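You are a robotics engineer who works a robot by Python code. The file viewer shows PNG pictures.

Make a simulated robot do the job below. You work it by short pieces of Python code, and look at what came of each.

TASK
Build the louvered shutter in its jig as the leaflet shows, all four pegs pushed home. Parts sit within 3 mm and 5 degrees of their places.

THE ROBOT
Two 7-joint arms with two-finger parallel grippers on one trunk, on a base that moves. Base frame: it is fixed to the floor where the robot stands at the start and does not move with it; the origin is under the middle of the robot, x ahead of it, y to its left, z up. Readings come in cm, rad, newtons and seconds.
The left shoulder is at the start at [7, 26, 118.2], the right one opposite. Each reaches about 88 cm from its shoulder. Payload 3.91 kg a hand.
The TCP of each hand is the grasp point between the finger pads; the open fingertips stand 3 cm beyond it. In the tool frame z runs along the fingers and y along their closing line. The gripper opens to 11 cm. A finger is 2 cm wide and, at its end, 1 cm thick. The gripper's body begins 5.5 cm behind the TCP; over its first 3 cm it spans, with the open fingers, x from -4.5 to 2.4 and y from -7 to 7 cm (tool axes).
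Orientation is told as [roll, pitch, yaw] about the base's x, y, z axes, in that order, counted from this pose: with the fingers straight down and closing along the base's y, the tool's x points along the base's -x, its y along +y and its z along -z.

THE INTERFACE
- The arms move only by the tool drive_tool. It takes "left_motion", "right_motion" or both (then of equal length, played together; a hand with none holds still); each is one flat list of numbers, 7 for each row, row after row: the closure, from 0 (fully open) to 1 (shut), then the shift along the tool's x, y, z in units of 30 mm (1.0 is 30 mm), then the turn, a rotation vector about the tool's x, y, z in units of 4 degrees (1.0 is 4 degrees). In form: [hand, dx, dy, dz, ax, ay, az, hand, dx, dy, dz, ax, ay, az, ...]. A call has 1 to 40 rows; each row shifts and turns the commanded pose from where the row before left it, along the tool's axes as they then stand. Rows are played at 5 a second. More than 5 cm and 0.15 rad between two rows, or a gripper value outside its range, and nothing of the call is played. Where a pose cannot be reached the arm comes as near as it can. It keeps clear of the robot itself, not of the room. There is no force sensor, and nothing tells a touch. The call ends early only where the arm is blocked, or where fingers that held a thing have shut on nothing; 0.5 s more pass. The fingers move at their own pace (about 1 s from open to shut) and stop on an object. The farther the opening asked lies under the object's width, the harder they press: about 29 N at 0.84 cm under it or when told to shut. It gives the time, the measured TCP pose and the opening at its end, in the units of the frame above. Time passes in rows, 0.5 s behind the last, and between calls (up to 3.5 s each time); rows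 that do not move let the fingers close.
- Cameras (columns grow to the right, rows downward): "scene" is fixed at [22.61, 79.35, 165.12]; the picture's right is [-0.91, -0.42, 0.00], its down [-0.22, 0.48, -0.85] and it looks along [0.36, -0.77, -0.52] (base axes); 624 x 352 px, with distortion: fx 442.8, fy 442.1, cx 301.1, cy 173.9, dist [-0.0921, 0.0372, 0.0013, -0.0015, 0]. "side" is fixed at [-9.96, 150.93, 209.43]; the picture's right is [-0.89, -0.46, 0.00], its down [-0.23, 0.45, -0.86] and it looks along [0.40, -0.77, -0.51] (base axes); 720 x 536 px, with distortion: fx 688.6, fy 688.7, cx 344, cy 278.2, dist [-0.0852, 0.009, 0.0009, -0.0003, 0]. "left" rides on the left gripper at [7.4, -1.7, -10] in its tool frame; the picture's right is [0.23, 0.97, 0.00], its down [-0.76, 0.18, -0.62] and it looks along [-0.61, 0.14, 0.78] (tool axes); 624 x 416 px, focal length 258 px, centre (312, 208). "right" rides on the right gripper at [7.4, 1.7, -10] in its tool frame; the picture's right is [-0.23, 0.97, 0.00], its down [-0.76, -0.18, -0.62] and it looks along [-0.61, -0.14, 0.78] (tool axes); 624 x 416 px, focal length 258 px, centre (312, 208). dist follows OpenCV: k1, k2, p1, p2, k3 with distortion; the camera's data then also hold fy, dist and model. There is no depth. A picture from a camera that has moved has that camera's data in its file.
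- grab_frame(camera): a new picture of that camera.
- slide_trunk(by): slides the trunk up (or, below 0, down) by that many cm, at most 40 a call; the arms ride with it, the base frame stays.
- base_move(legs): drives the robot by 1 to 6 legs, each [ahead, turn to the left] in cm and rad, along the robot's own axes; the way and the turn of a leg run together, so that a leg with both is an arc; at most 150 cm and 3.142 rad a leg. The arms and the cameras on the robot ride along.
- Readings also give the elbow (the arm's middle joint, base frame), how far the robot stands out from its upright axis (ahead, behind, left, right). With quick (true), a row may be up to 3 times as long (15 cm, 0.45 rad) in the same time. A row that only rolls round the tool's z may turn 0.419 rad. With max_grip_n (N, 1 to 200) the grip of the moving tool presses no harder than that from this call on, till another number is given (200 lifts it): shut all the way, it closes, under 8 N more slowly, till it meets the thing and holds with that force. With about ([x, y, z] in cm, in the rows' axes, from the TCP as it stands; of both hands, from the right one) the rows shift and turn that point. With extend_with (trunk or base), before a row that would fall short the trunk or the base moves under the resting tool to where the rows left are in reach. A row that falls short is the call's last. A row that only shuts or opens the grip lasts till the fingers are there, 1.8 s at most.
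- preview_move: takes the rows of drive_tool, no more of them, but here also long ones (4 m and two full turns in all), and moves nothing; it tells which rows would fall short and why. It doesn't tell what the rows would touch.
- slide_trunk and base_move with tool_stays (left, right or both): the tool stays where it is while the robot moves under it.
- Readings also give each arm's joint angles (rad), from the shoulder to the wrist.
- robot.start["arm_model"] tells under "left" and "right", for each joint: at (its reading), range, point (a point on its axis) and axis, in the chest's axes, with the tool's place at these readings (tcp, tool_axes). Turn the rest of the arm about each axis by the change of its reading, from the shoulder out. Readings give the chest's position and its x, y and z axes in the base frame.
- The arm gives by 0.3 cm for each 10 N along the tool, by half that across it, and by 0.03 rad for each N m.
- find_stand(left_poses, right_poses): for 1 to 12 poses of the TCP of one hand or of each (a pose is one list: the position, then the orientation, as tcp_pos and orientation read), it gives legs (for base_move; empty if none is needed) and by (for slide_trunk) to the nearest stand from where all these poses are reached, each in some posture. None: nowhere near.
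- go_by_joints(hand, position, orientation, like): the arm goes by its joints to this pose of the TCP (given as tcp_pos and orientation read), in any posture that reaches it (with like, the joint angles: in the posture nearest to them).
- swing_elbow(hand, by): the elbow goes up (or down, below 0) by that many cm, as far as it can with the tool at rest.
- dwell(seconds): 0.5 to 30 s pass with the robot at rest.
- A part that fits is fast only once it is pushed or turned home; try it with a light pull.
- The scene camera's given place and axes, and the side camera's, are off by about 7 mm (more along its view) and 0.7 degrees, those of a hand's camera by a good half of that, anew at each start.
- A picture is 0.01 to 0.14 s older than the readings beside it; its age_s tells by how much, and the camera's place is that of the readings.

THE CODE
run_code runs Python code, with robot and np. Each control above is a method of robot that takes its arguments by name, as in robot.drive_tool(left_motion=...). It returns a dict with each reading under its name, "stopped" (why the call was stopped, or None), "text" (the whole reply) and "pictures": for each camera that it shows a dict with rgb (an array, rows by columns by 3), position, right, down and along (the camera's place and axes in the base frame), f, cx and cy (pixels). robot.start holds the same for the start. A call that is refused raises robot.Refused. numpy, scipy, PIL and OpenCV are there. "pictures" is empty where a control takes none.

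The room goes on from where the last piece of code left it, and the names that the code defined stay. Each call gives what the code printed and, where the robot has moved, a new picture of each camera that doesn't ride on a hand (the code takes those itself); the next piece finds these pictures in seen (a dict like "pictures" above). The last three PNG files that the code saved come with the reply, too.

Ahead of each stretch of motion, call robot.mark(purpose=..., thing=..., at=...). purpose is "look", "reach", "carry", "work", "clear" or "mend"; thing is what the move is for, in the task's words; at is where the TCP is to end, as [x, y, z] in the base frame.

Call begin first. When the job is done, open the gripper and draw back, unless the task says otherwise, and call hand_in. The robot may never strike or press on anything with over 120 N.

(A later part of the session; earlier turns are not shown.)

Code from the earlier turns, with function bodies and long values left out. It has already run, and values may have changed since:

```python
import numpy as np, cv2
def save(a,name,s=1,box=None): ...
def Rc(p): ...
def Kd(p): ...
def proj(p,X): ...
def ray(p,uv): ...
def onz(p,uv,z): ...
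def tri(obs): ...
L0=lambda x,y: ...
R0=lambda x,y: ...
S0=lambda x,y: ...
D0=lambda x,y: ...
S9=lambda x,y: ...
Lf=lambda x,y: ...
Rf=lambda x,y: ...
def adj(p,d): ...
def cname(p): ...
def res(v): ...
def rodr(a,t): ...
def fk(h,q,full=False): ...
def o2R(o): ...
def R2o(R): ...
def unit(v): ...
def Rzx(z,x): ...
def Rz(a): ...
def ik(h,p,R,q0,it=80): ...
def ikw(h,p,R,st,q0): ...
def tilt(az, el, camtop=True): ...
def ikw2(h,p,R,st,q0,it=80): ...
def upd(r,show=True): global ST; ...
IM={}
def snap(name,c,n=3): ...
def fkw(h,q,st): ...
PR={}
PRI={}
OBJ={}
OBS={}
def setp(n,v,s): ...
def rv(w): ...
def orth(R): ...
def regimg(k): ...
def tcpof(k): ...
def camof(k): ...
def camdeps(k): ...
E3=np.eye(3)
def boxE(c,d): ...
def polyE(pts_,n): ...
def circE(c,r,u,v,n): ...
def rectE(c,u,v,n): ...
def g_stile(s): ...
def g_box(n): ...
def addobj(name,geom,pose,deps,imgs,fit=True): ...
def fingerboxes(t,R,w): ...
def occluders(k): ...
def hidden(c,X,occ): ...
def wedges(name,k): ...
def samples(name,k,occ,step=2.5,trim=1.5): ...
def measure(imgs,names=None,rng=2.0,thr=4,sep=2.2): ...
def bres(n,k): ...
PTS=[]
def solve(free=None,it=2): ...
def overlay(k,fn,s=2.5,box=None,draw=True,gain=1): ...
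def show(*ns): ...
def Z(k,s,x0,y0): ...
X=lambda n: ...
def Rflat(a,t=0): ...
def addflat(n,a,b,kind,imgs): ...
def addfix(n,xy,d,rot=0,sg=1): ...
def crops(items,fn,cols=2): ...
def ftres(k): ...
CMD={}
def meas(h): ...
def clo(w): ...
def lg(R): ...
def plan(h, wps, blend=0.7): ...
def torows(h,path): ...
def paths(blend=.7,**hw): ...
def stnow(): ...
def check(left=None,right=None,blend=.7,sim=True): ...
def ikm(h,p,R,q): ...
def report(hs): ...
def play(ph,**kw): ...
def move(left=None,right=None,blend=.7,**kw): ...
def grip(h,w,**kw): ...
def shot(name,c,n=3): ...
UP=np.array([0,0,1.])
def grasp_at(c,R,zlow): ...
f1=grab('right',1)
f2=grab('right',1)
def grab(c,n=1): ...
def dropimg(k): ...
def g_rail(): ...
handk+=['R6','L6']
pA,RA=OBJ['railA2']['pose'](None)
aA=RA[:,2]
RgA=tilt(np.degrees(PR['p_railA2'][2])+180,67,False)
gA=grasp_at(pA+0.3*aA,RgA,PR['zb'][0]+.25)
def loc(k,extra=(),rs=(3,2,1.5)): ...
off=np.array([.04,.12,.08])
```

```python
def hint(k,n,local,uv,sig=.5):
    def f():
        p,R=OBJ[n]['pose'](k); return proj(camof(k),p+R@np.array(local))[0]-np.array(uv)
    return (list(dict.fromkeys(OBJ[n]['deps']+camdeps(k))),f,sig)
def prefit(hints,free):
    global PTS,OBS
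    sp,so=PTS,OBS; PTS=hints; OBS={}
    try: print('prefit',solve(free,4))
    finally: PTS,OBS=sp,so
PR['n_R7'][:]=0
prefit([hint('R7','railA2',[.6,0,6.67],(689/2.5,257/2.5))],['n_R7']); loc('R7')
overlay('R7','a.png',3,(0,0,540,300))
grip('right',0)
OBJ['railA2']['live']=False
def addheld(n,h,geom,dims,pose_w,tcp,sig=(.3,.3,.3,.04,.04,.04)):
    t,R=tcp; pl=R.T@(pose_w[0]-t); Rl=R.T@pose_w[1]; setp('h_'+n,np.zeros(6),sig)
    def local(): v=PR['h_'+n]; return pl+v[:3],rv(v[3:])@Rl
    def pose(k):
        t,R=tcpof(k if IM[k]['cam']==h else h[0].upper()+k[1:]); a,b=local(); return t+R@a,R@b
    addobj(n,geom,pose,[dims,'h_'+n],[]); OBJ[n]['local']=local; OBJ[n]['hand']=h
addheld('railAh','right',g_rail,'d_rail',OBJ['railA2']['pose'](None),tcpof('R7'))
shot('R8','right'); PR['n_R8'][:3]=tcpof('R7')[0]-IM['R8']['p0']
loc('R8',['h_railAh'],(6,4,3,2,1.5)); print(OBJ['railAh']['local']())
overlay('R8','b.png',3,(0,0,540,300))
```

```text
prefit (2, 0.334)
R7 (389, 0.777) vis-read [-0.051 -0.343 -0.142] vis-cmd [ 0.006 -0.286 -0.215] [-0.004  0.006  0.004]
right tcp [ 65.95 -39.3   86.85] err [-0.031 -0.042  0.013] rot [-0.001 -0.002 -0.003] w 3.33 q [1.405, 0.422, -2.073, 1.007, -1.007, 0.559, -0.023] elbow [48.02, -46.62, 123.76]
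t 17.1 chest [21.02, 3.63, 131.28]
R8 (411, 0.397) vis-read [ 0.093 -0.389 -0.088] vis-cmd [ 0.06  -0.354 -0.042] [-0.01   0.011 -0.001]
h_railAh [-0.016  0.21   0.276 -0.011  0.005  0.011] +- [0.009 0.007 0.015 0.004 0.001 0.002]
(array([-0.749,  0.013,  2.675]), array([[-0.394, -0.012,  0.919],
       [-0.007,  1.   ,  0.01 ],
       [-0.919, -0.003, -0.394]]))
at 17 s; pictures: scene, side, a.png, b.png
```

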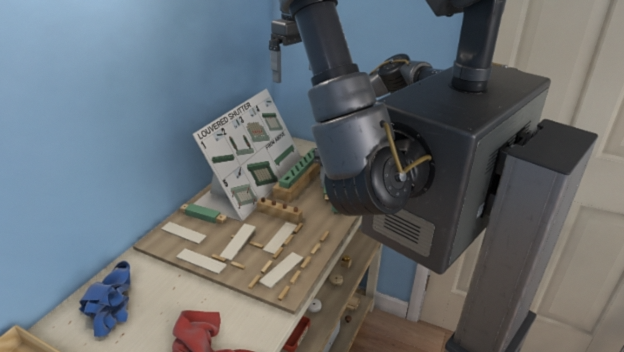

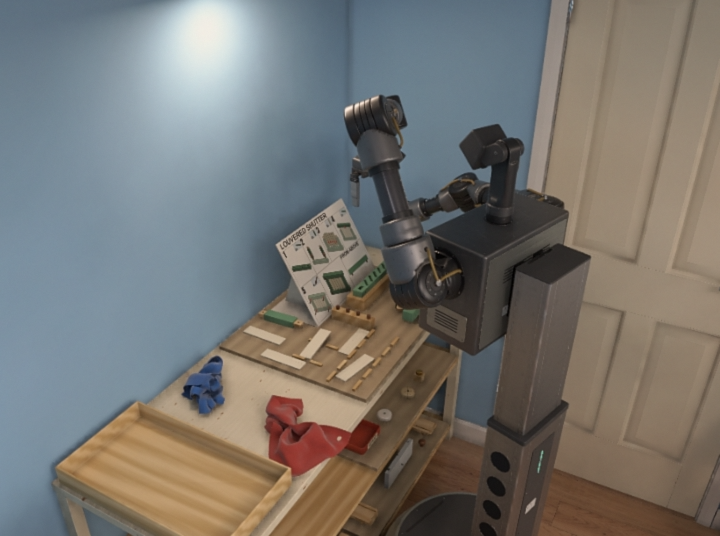

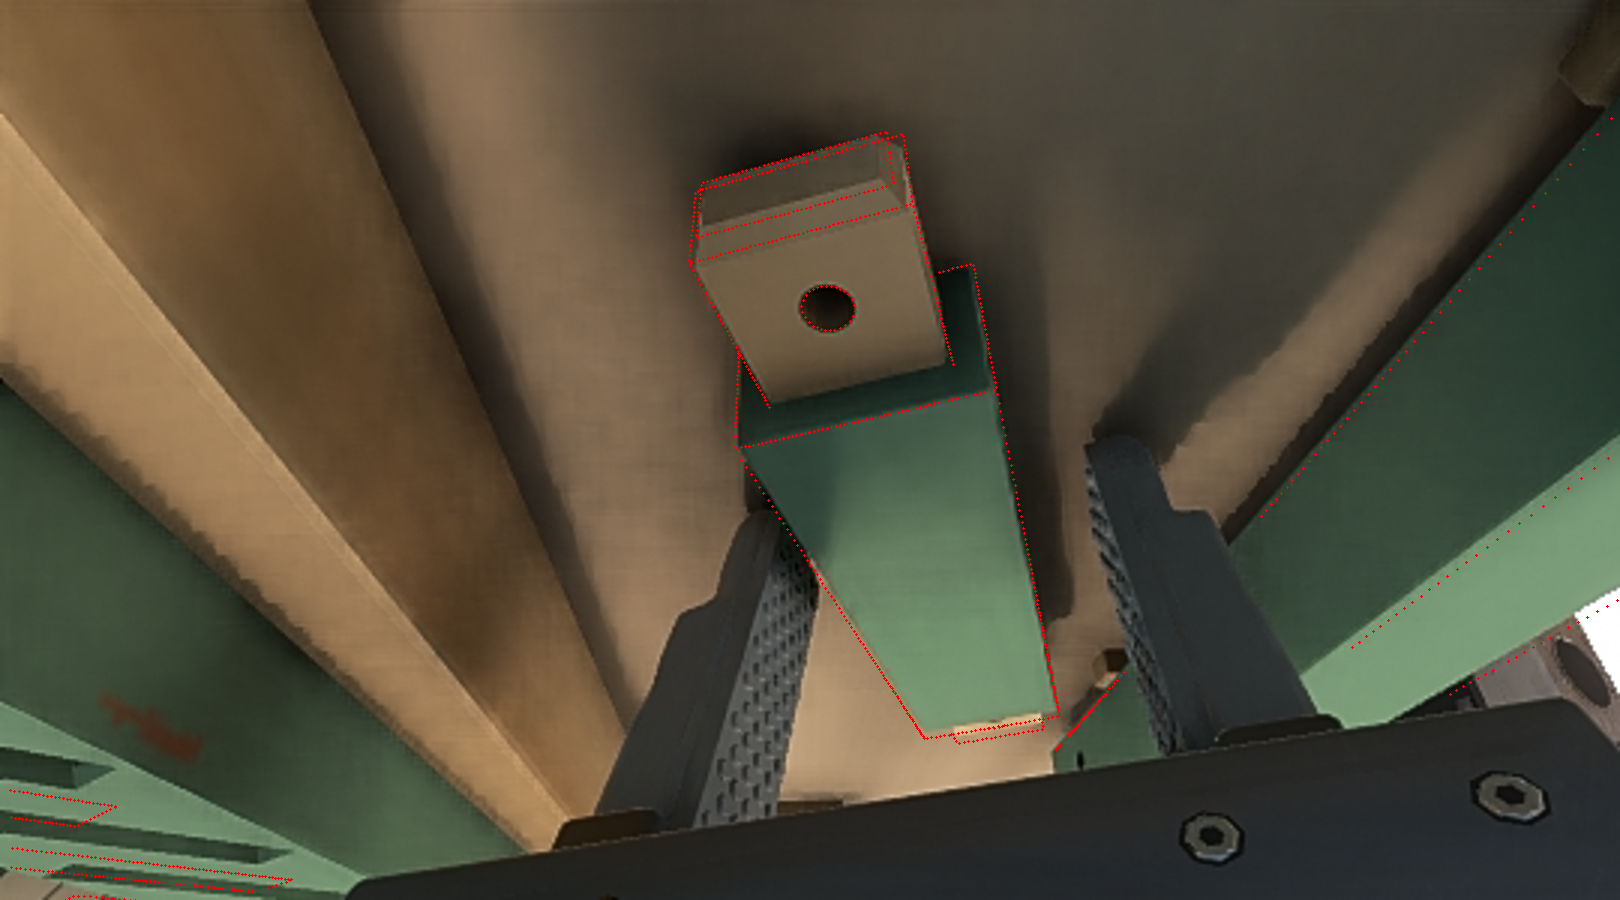

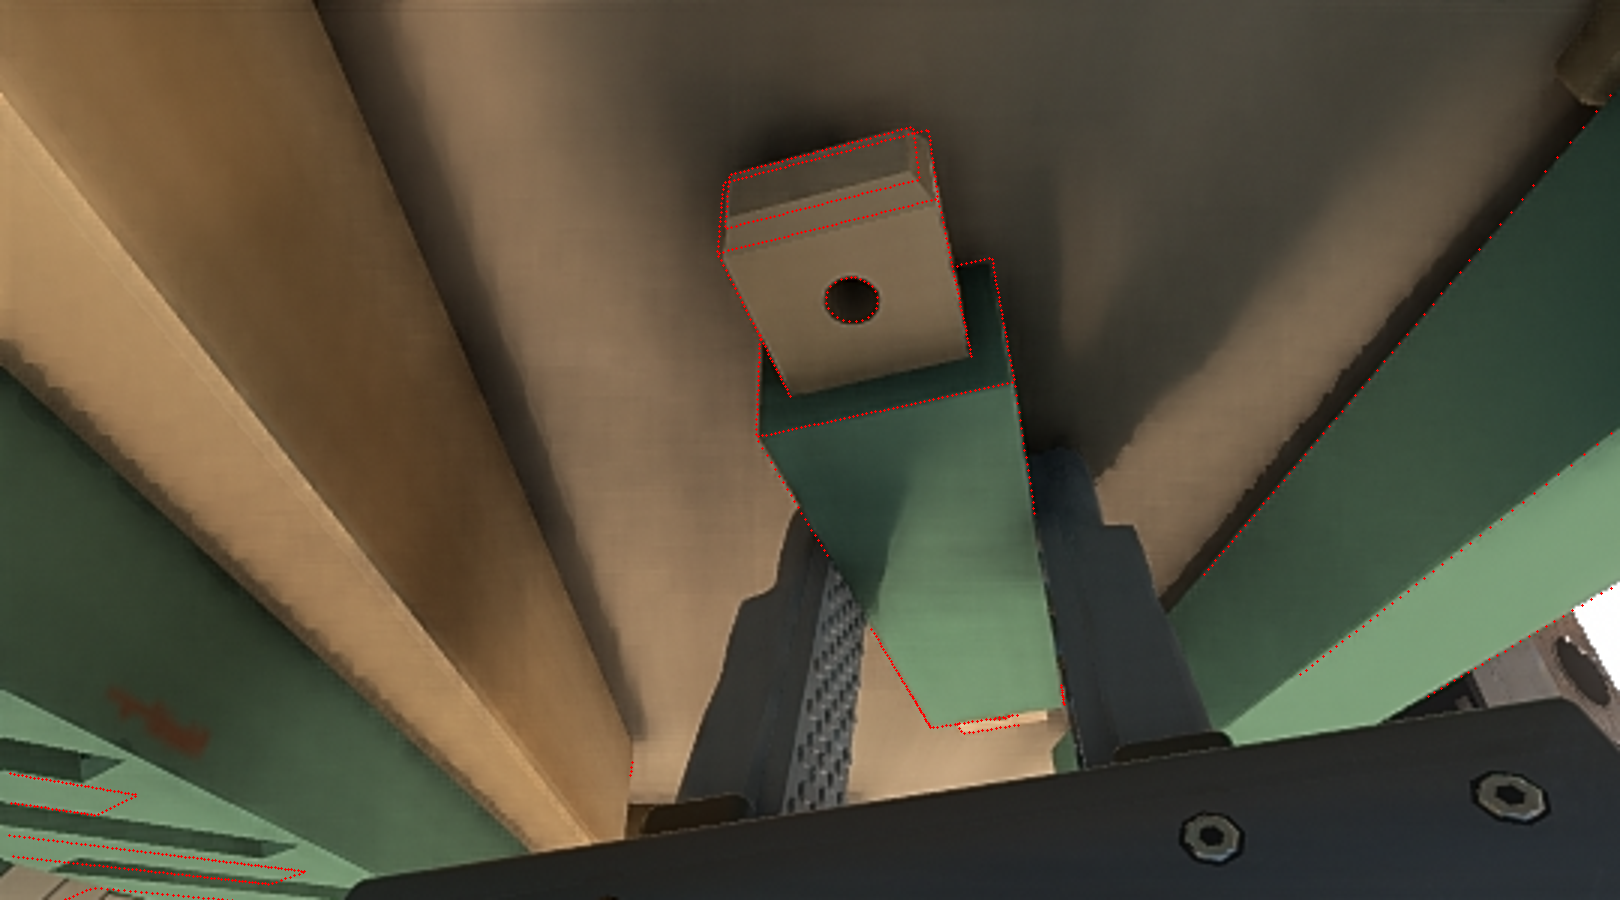

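```python
OBJ['railA2']['imgs']=['R6']; OBS.pop(('railA2','R7'),None); OBS.pop(('railA2','L6'),None)
v=PR['d_rail']; setp('d_rail',[10.9,3.4,2.4,2.4,2.4,1.2,1.2,.3,.25],[.2,.03,.2,.2,.2,.2,.2,.1,.1])
def g_rail():
    L,W,T,tl,tw,tt,hz,hr,ch=PR['d_rail']
    bx=[(np.zeros(3),(T,W,L))]; e=[boxE(*bx[0])]
    for s in(-1,1):
        b=(np.array([0,0,s*(L+tl-ch)/2]),(tt,tw,tl-ch)); bx+=[b,(np.array([0,0,s*(L+tl)/2]),(tt-2*ch,tw-2*ch,tl))]; ee=boxE(*b)
        for j in(2,3): m=ee[:,j,2]*s<0; ee[m,j]=ee[m,5-j]
        e.append(ee)
        ee=rectE([0,0,s*(L/2+tl)],[tt-2*ch,0,0],[0,tw-2*ch,0],[0,0,s]); ee[:,3]=np.array([[0,-1,s],[1,0,s],[0,1,s],[-1,0,s]])*.707; e.append(ee)
        for x in(-1,1): e.append(circE([x*tt/2,0,s*(L/2+hz)],hr,E3[1],E3[2],[x,0,0]))
    return np.concatenate(e),bx
for n in OBJ:
    if n.startswith('rail'): OBJ[n]['geom']=g_rail
PR['n_R7'][:]=0;PR['n_R8'][:]=0
loc(['R7','R8'],['h_railAh'],(4,3,2))
for rg in(2,1.5): measure(handk,rng=rg); print(solve())
show('m_left','m_right','zb','p_bot','d_rail','d_stile','n_R7','n_R8'); print(OBJ['railAh']['local']()); print(OBJ['railAh']['pose']('R8'))
overlay('R8','b.png',3,(0,0,540,300))
def botframe(): return PR['p_bot'][:3].copy(),Rz(PR['p_bot'][3])
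def tcp_for(n,p,R):
    a,b=OBJ[n]['local'](); Rt=R@b.T; return p-Rt@a,Rt
pb,Rb=botframe()
def rail_goal(side): 
    pb,Rb=botframe(); return pb+Rb@[0,side*PR['d_stile'][3],PR['d_rail'][0]/2],Rzx(UP,-Rb[:,0])
tI,RI=tcp_for('railAh',*rail_goal(-1)); print(tI,RI)
p0_,R0_=CMD['right']
wA=[(p0_+UP*6,R0_,None,3),(np.array([68,-43,100.5]),R0_@rv(lg(R0_.T@RI)*.35),None),(tI+UP*4.2,RI,None),(tI+UP*3.2,RI,None,1)]
check(right=wA)
```

```text
R7 (1026, 0.243) vis-read [ 0.033 -0.029  0.102] vis-cmd [0.089 0.028 0.029] [-0.001 -0.001 -0.001]
R8 (1026, 0.243) vis-read [ 0.132 -0.032  0.064] vis-cmd [0.099 0.004 0.11 ] [-0.    -0.001 -0.002]
h_railAh [-0.08   0.196  0.381 -0.017  0.     0.015] +- [0.005 0.007 0.009 0.003 0.001 0.001]
(12931, 0.143)
(12906, 0.134)
m_left [ 0.226  0.178  0.164 -0.002 -0.001  0.002 -0.23   0.525 -0.194] +- [0.022 0.02  0.028 0.001 0.001 0.001 0.203 0.155 0.193]
m_right [ 0.062 -0.078  0.206  0.003 -0.     0.002 -0.018  0.36   0.16 ] +- [0.017 0.017 0.024 0.001 0.001 0.001 0.162 0.112 0.191]
zb [83.471] +- [0.036]
p_bot [ 76.506 -39.537  89.855  -0.032] +- [0.028 0.029 0.033 0.001]
d_rail [10.91   3.347  2.35   2.387  2.407  1.272  1.227  0.3    0.246] +- [0.014 0.006 0.009 0.006 0.005 0.008 0.005 0.002 0.004]
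d_stile [25.883  3.569  3.324 10.465  2.399  1.201  3.285  0.696  4.01   0.923  1.176  0.31 ] +- [0.022 0.005 0.006 0.009 0.009 0.007 0.003 0.002 0.007 0.005 0.006 0.003]
n_R7 [ 0.005 -0.012  0.078 -0.    -0.001 -0.001] +- [0.028 0.034 0.03  0.001 0.001 0.001]
n_R8 [ 0.111 -0.013  0.04  -0.    -0.    -0.   ] +- [0.028 0.033 0.03  0.001 0.001 0.001]
(array([-0.796,  0.006,  2.753]), array([[-0.392, -0.014,  0.92 ],
       [-0.009,  1.   ,  0.011],
       [-0.92 , -0.004, -0.392]]))
(array([ 65.414, -37.548,  84.699]), array([[ 0.007, -0.939,  0.345],
       [ 0.004, -0.344, -0.939],
       [ 1.   ,  0.008,  0.002]]))
[ 73.948 -49.918  97.121] [[ 0.392 -0.023  0.92 ]
 [ 0.001 -1.    -0.026]
 [ 0.92   0.011 -0.392]]
22 rows; every row is in reach
right 5 [ 66.8 -40.9  96.1] [ 1.58  0.59 -1.95  1.38 -1.09  0.27 -0.03] e0.000 m0.38 elbow [ 45. -52. 130.] wrist [ 66. -45. 122.]
right 11 [ 69.6 -44.9 100.7] [ 1.61  0.79 -1.9   1.74 -0.88 -0.33 -0.41] e0.000 m0.59 elbow [ 38. -56. 131.] wrist [ 58. -46. 125.]
right 17 [ 73.1 -49.  101.2] [ 1.31  0.98 -1.82  1.74 -0.04 -0.52 -1.46] e0.000 m0.74 elbow [ 31. -59. 125.] wrist [ 51. -51. 114.]
right 21 [ 73.9 -49.9 100.3] [ 1.18  0.98 -1.76  1.66  0.16 -0.4  -1.7 ] e0.000 m0.81 elbow [ 30. -58. 122.] wrist [ 50. -52. 110.]
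at 17 s; pictures: scene, side, b.png
```

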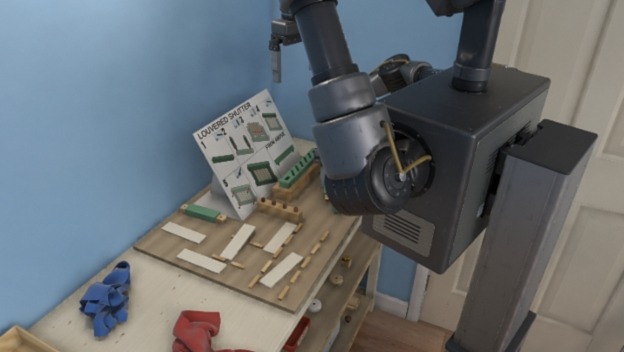

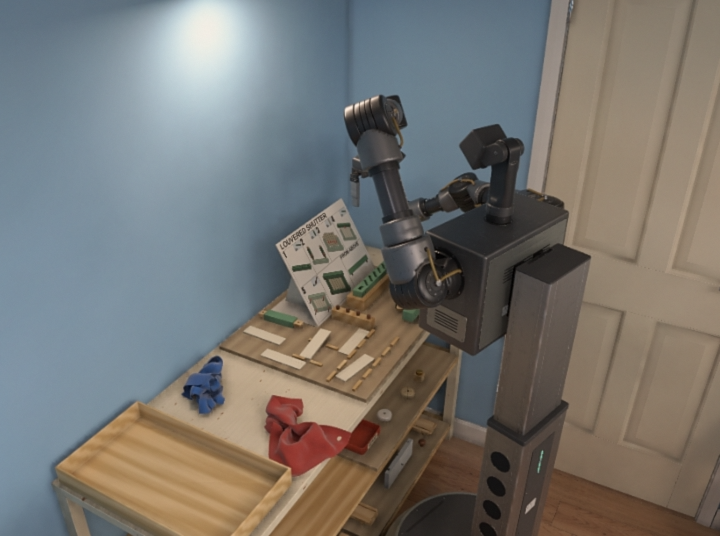

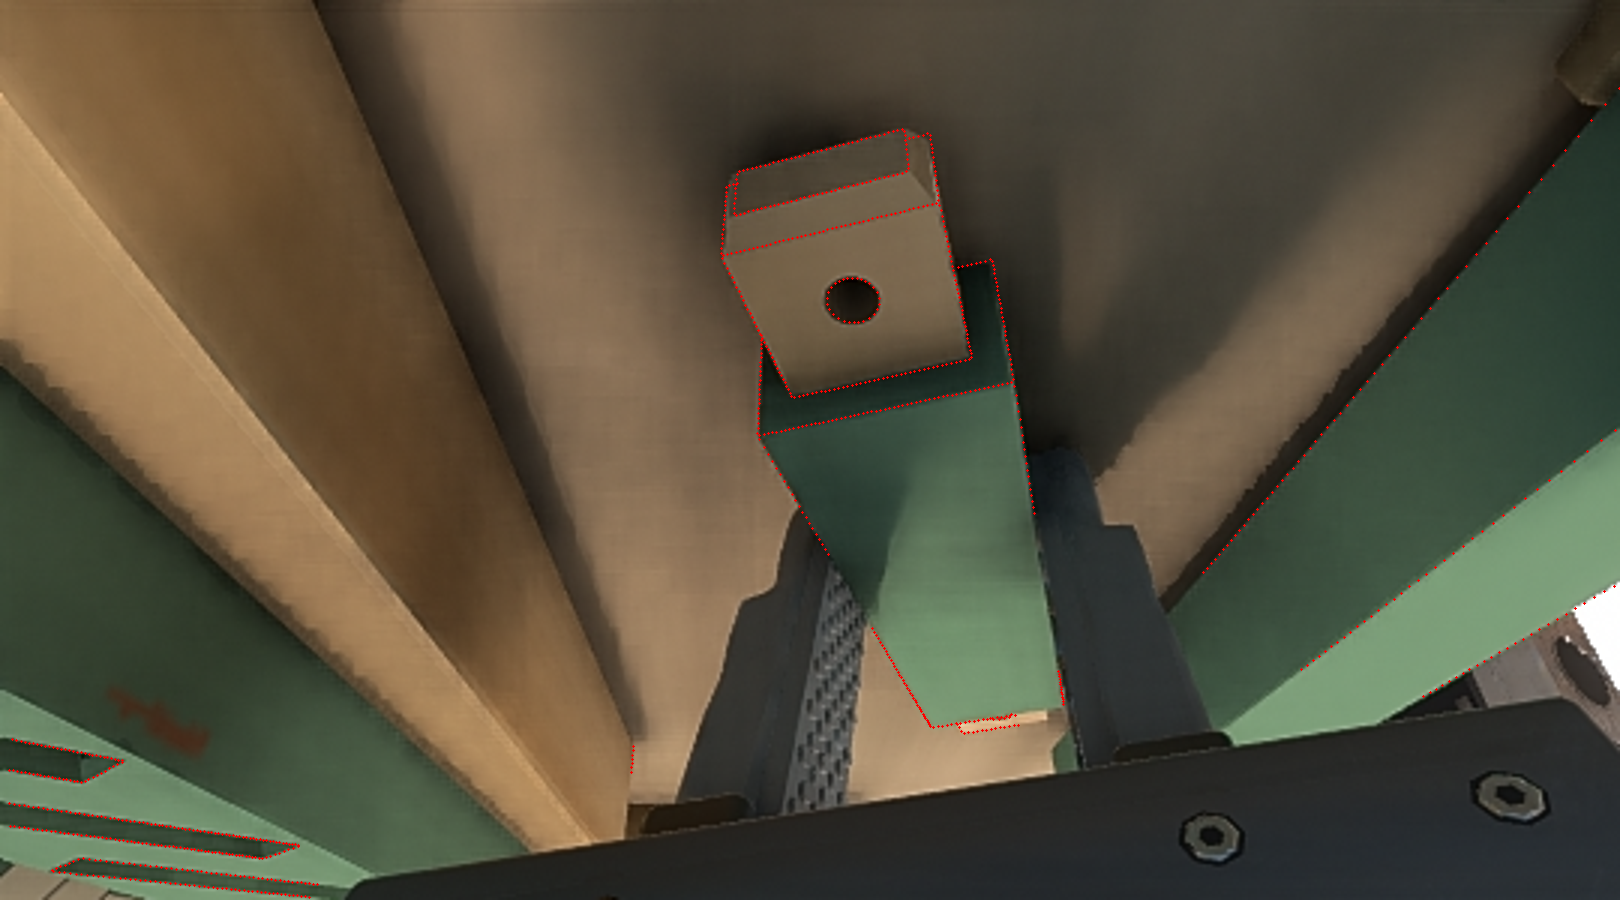

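```python
robot.mark(purpose='carry',thing='rail',at=tI.tolist())
move(right=wA)
def rehold(old,new,sig=(.1,.1,.1,.02,.02,.02)):
    o=OBJ[old]; o['live']=False; addheld(new,o['hand'],o['geom'],o['deps'][0],o['local'](),(np.zeros(3),E3),sig)
rehold('railAh','railAh2')
shot('R9','right'); loc('R9',['h_railAh2'],(4,3,2,1.5))
def relerr(n,k,goal,tip):
    p,R=OBJ[n]['pose'](k); Rb=botframe()[1]
    e=Rb.T@(p+R@tip-goal[0]-goal[1]@tip); w=Rb.T@lg(R@goal[1].T); print('tip err',e,'rot',w); return e,w
relerr('railAh2','R9',rail_goal(-1),[0,0,-7.85])
overlay('R9','a.png');overlay('R9','b.png',10,(270,200,400,290),draw=False)
```

```text
right tcp [ 74.02 -49.83 100.27] err [ 0.072  0.088 -0.051] rot [ 0.     0.006 -0.004] w 3.33 q [1.433, 0.925, -2.162, 1.665, 0.311, -0.44, -1.552] elbow [33.02, -58.11, 125.89]
t 21.9 chest [21.07, 3.64, 131.05]
R9 (739, 0.248) vis-read [-0.168  0.022  0.083] vis-cmd [-0.216  0.19   0.113] [-0.     0.005 -0.004]
h_railAh2 [-0.019  0.001  0.014  0.    -0.001 -0.003] +- [0.005 0.006 0.009 0.003 0.001 0.001]
tip err [-0.269  0.146  3.281] rot [-0.003  0.006 -0.003]
at 22 s; pictures: scene, side, a.png, b.png
```

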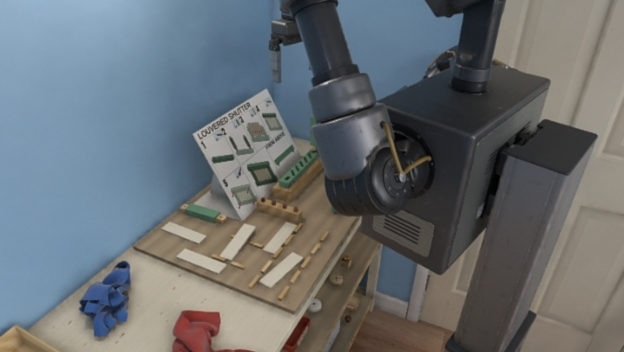

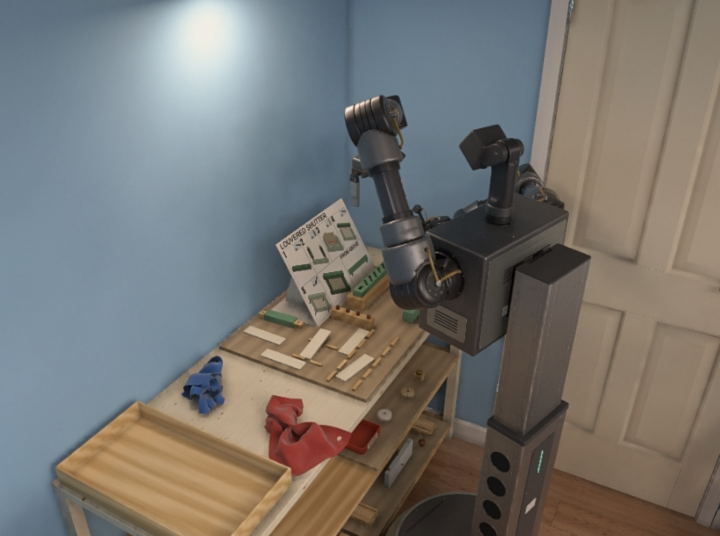

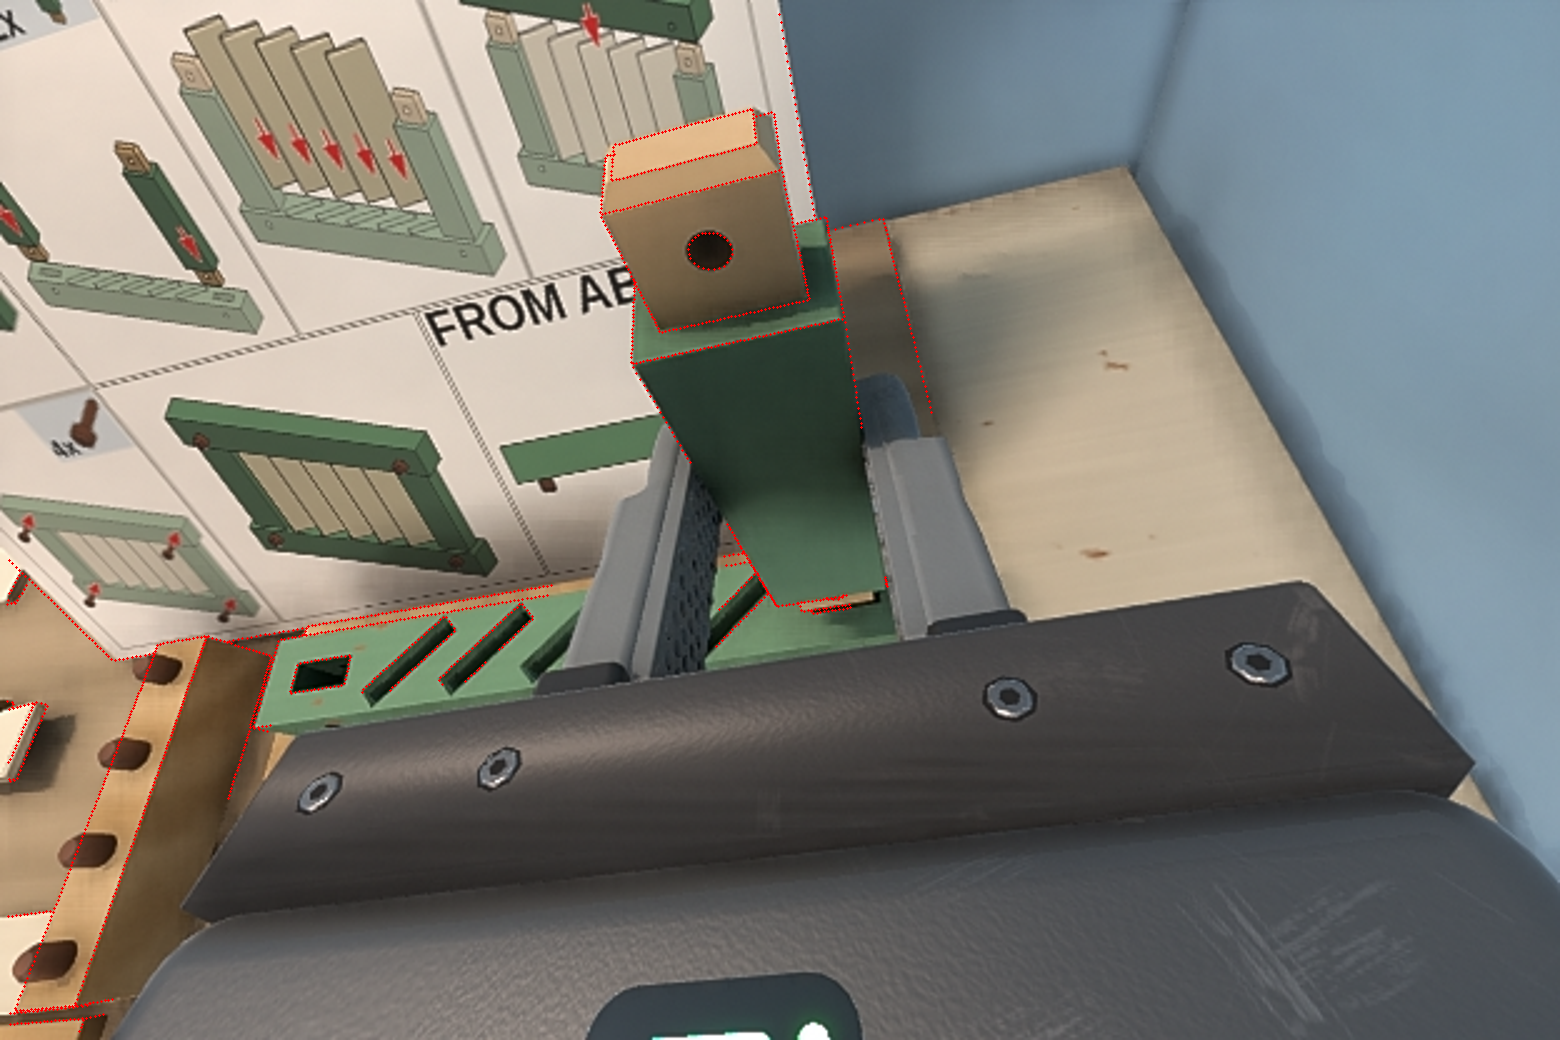

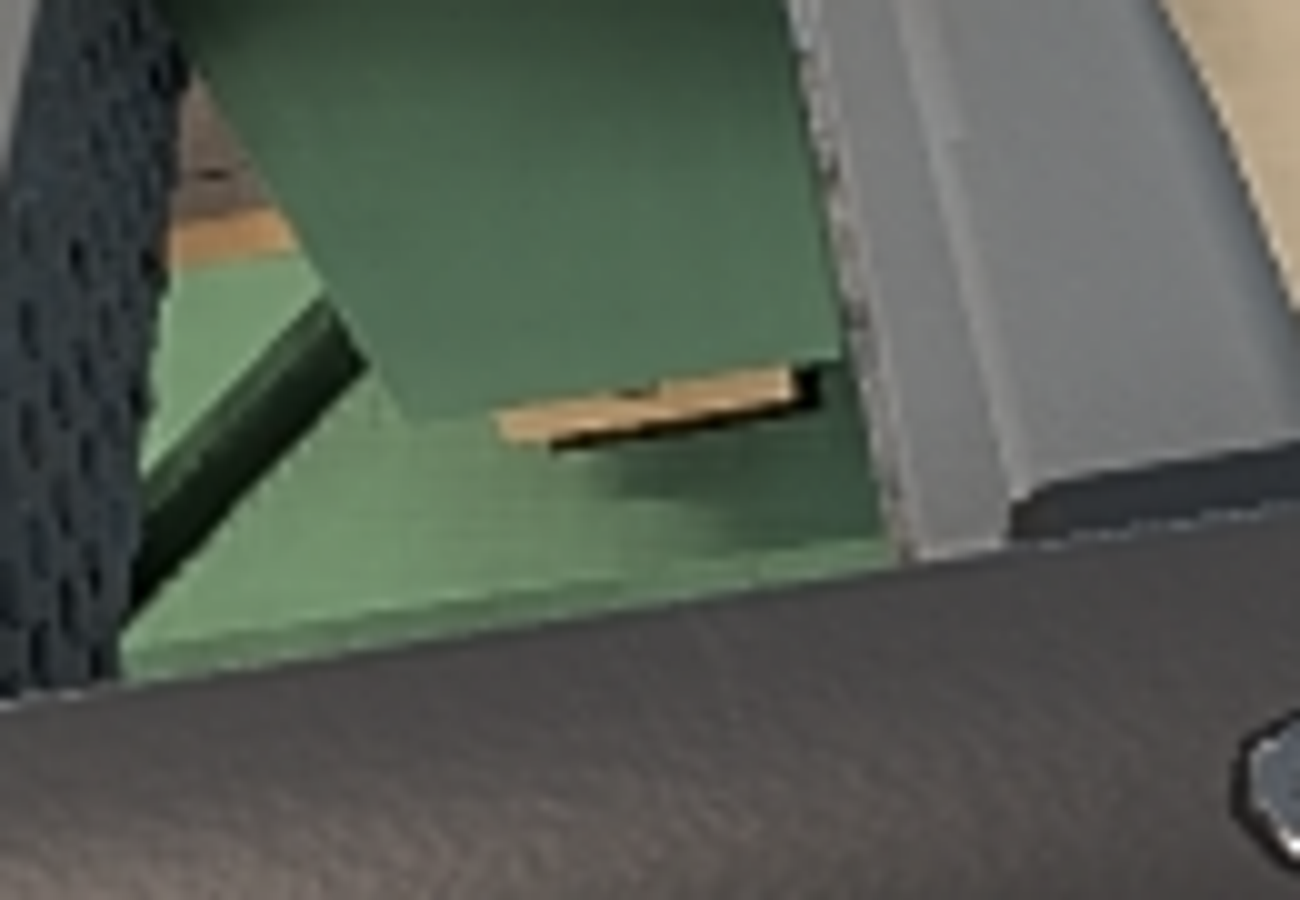

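```python
def fingerboxes(t,R,w):
    out=[]
    for s in(-1,1):
        out+=[(t+R@[0,s*(w/2+.5),1.2],R,(2.1,1.1,3.7)),(t+R@[0,s*(w/2+.8),-2.2],R,(2.3,1.7,5.6)),(t+R@[0,s*(w/2+.9),-5],R,(2.7,1.9,1.6))]
    return out
measure(['R8','R9'],rng=1.5); print(solve())
show('m_right','n_R9','p_bot','zb'); e,w=relerr('railAh2','R9',rail_goal(-1),[0,0,-7.85])
pb,Rb=botframe()
for uv in((552,451),(820,404)): print(Rb.T@(onz(camof('R9'),np.array(uv)/10+[270,200],pb[2])[0]-pb))
p,R=OBJ['railAh2']['pose']('R9'); zt=(p+R@[.6,0,-7.6])[2]
for uv in((501,445),(798,397)): print(Rb.T@(onz(camof('R9'),np.array(uv)/10+[270,200],zt)[0]-pb))
print(IM['R9']['pc']-CMD['right'][0])
for k in ['R4','R6','R7','R8','R9']:
    s=IM[k]['st']; print(k,fkw('right',s['right_joint angles'],(21.07,3.55,-.328,131.2))[0]-tcpof(k)[0], np.array(s['right_tcp_pos'])-tcpof(k)[0],IM[k]['pc']-tcpof(k)[0])
overlay('R9','b.png',10,(270,200,400,290))
```

```text
(13708, 0.143)
m_right [ 0.066 -0.092  0.196  0.004  0.001  0.001 -0.04   0.364  0.162] +- [0.016 0.014 0.022 0.001 0.001 0.001 0.149 0.105 0.164]
n_R9 [-0.133  0.022  0.072  0.     0.    -0.001] +- [0.032 0.032 0.031 0.001 0.001 0.001]
p_bot [ 76.529 -39.535  89.85   -0.031] +- [0.026 0.026 0.031 0.001]
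zb [83.473] +- [0.034]
tip err [-0.274  0.146  3.294] rot [-0.003  0.006 -0.004]
[-0.576 -9.32   0.   ]
[ -0.522 -11.689   0.   ]
[-0.882 -9.034  1.147]
[ -0.862 -11.527   1.147]
[-0.167  0.248  0.112]
R4 [0.064 0.001 0.02 ] [-0.018 -0.018 -0.016] [-0.026  0.106  0.066]
R6 [-0.012 -0.101 -0.017] [ 0.019 -0.017  0.102] [-0.124  0.084  0.1  ]
R7 [ 0.013 -0.027  0.008] [ 0.075  0.039 -0.029] [-0.109 -0.002 -0.103]
R8 [ 0.022 -0.028 -0.055] [-0.119 -0.051 -0.06 ] [-0.123  0.104  0.005]
R9 [ 0.22  -0.214  0.194] [ 0.252 -0.102 -0.153] [0.013 0.058 0.01 ]
at 22 s; pictures: b.png
```

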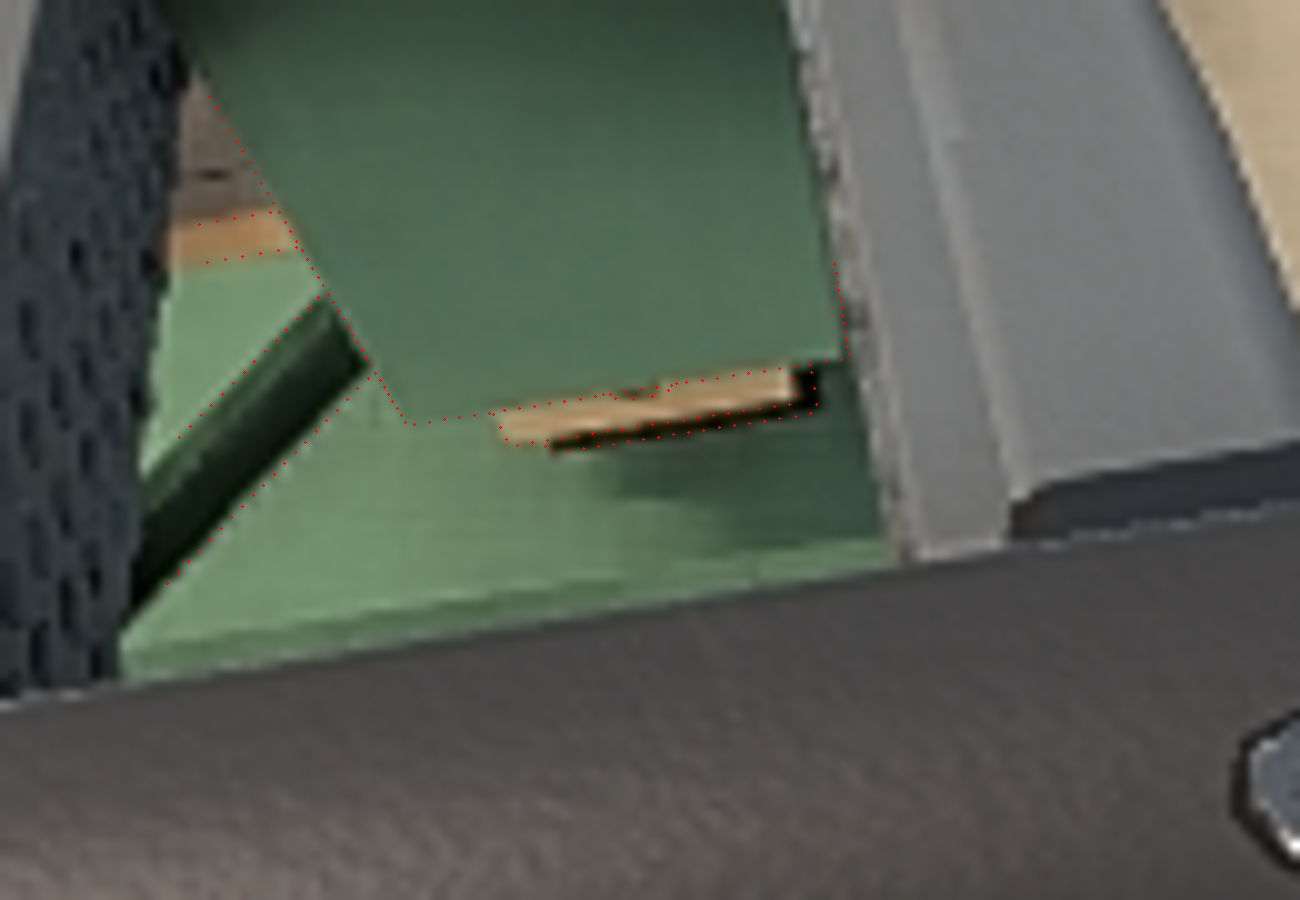

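```python
def corr(h,n,k,goal,tip,dz,gw=1):
    p,R=OBJ[n]['pose'](k); t,Rt=tcpof(k if IM[k]['cam']==h else h[0].upper()+k[1:])
    dR=rv(lg(goal[1]@R.T)*gw); tp=p+R@tip; tg=goal[0]+goal[1]@tip+(UP*dz if np.isscalar(dz) else dz)
    t2=tg+dR@(t-tp); c=IM[k]['cmd'][h]
    return c[0]+t2-t,dR@c[1]
tipR=np.array([0,0,-7.85])
pn,Rn=corr('right','railAh2','R9',rail_goal(-1),tipR,2.45)
move(right=[(pn,Rn,None,.6)],blend=.4)
shot('R10','right'); loc('R10',[],(4,3,2,1.5)); relerr('railAh2','R10',rail_goal(-1),tipR)
overlay('R10','b.png',10,(270,200,400,290))
```

```text
right tcp [ 74.06 -50.1   99.48] err [-0.103  0.012  0.015] rot [-0.005  0.001  0.   ] w 3.33 q [1.405, 0.915, -2.164, 1.632, 0.346, -0.415, -1.567] elbow [33.36, -58.26, 125.16]
t 23.0 chest [21.08, 3.65, 131.06]
R10 (798, 0.247) vis-read [-0.126  0.121  0.04 ] vis-cmd [-0.29   0.139  0.087] [-0.007  0.    -0.001]
tip err [-0.058 -0.114  2.447] rot [-0.007 -0.005  0.003]
at 23 s; pictures: scene, side, b.png
```

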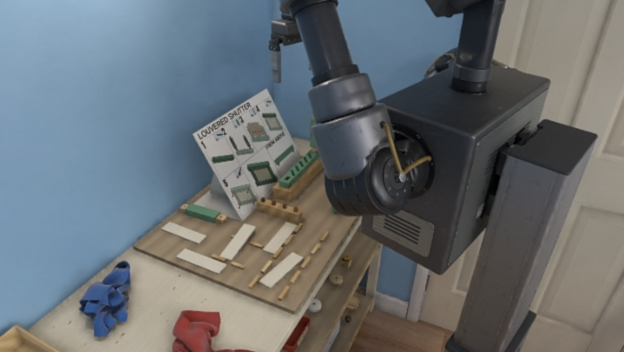

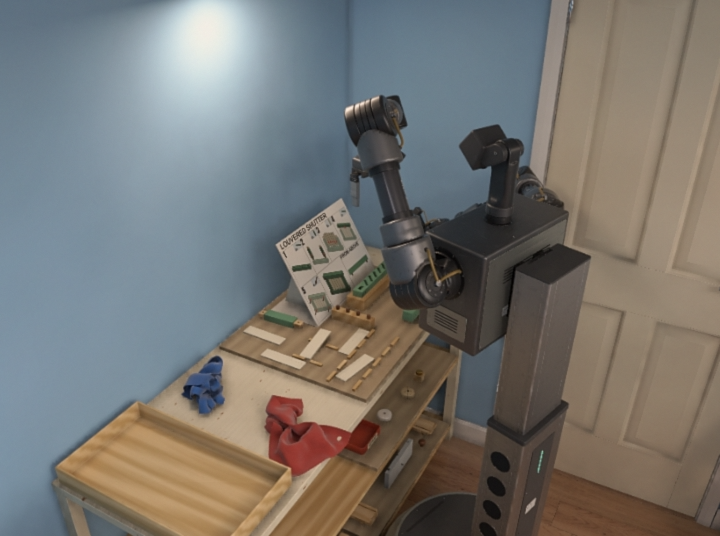

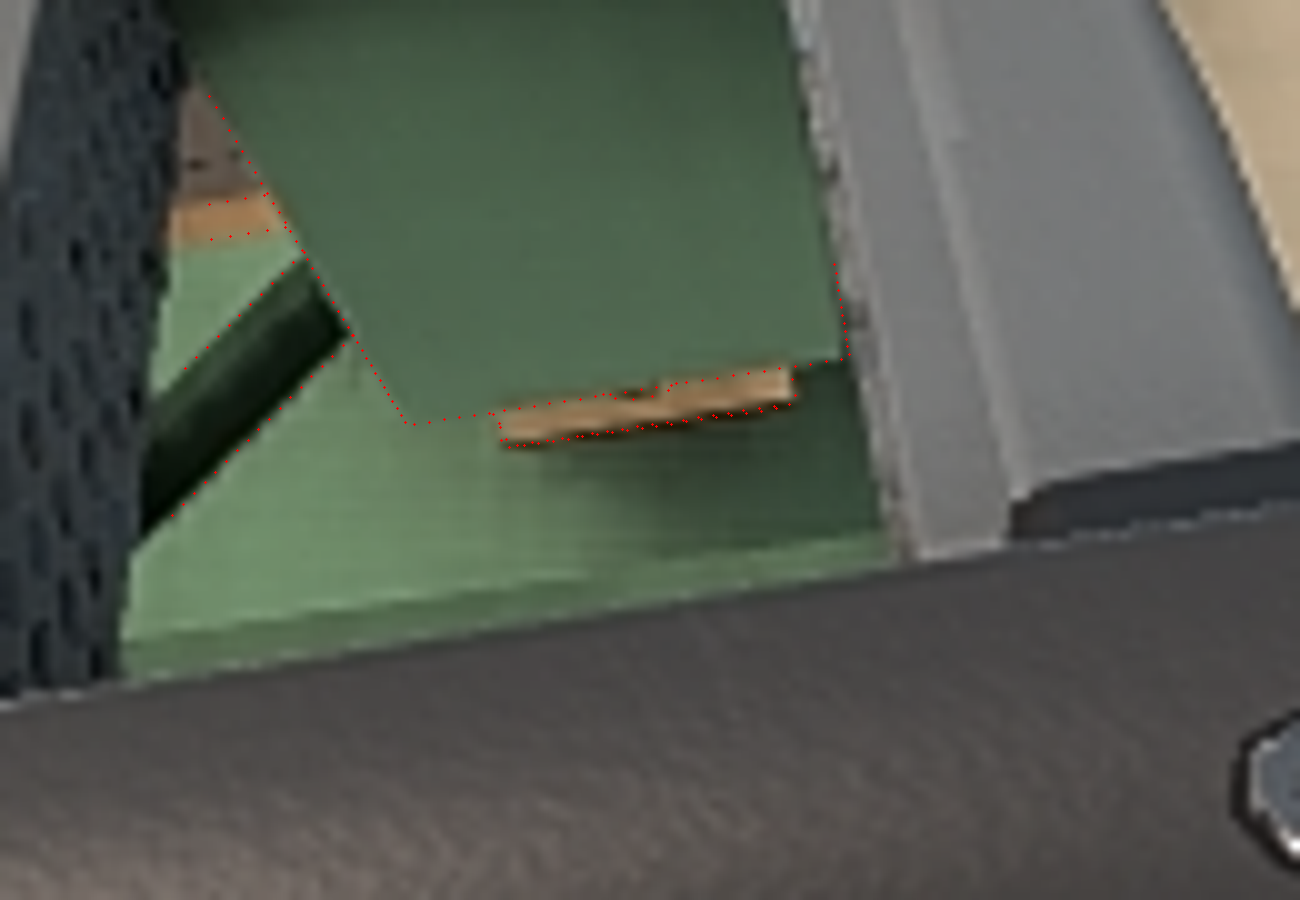

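```python
pn,Rn=corr('right','railAh2','R10',rail_goal(-1),tipR,2.2,.5)
robot.mark(purpose='work',thing='rail',at=(pn-UP*2.35).tolist())
move(right=[(pn,Rn,None,.4),(pn-UP*2.35,Rn,None,.5)],blend=.4)
rehold('railAh2','railAh3',(.3,.1,.3,.02,.04,.02))
shot('R11','right'); loc('R11',['h_railAh3'],(5,4,3,2,1.5)); relerr('railAh3','R11',rail_goal(-1),tipR)
overlay('R11','a.png');overlay('R11','b.png',10,(270,200,400,290),draw=False)
```

```text
right tcp [ 74.12 -50.11  97.13] err [-0.128 -0.08   0.255] rot [-0.003 -0.006 -0.   ] w 3.33 q [1.307, 0.895, -2.096, 1.573, 0.37, -0.389, -1.599] elbow [33.38, -57.51, 123.05]
t 24.8 chest [20.95, 3.53, 131.18]
R11 (795, 0.182) vis-read [-0.188  0.045  0.016] vis-cmd [-0.313  0.058  0.293] [-0.001 -0.007 -0.002]
h_railAh3 [ 0.009  0.008 -0.018  0.002 -0.    -0.002] +- [0.005 0.008 0.01  0.003 0.001 0.001]
tip err [ 0.032 -0.041  0.088] rot [ 0.001 -0.009  0.004]
at 25 s; pictures: scene, side, a.png, b.png
```

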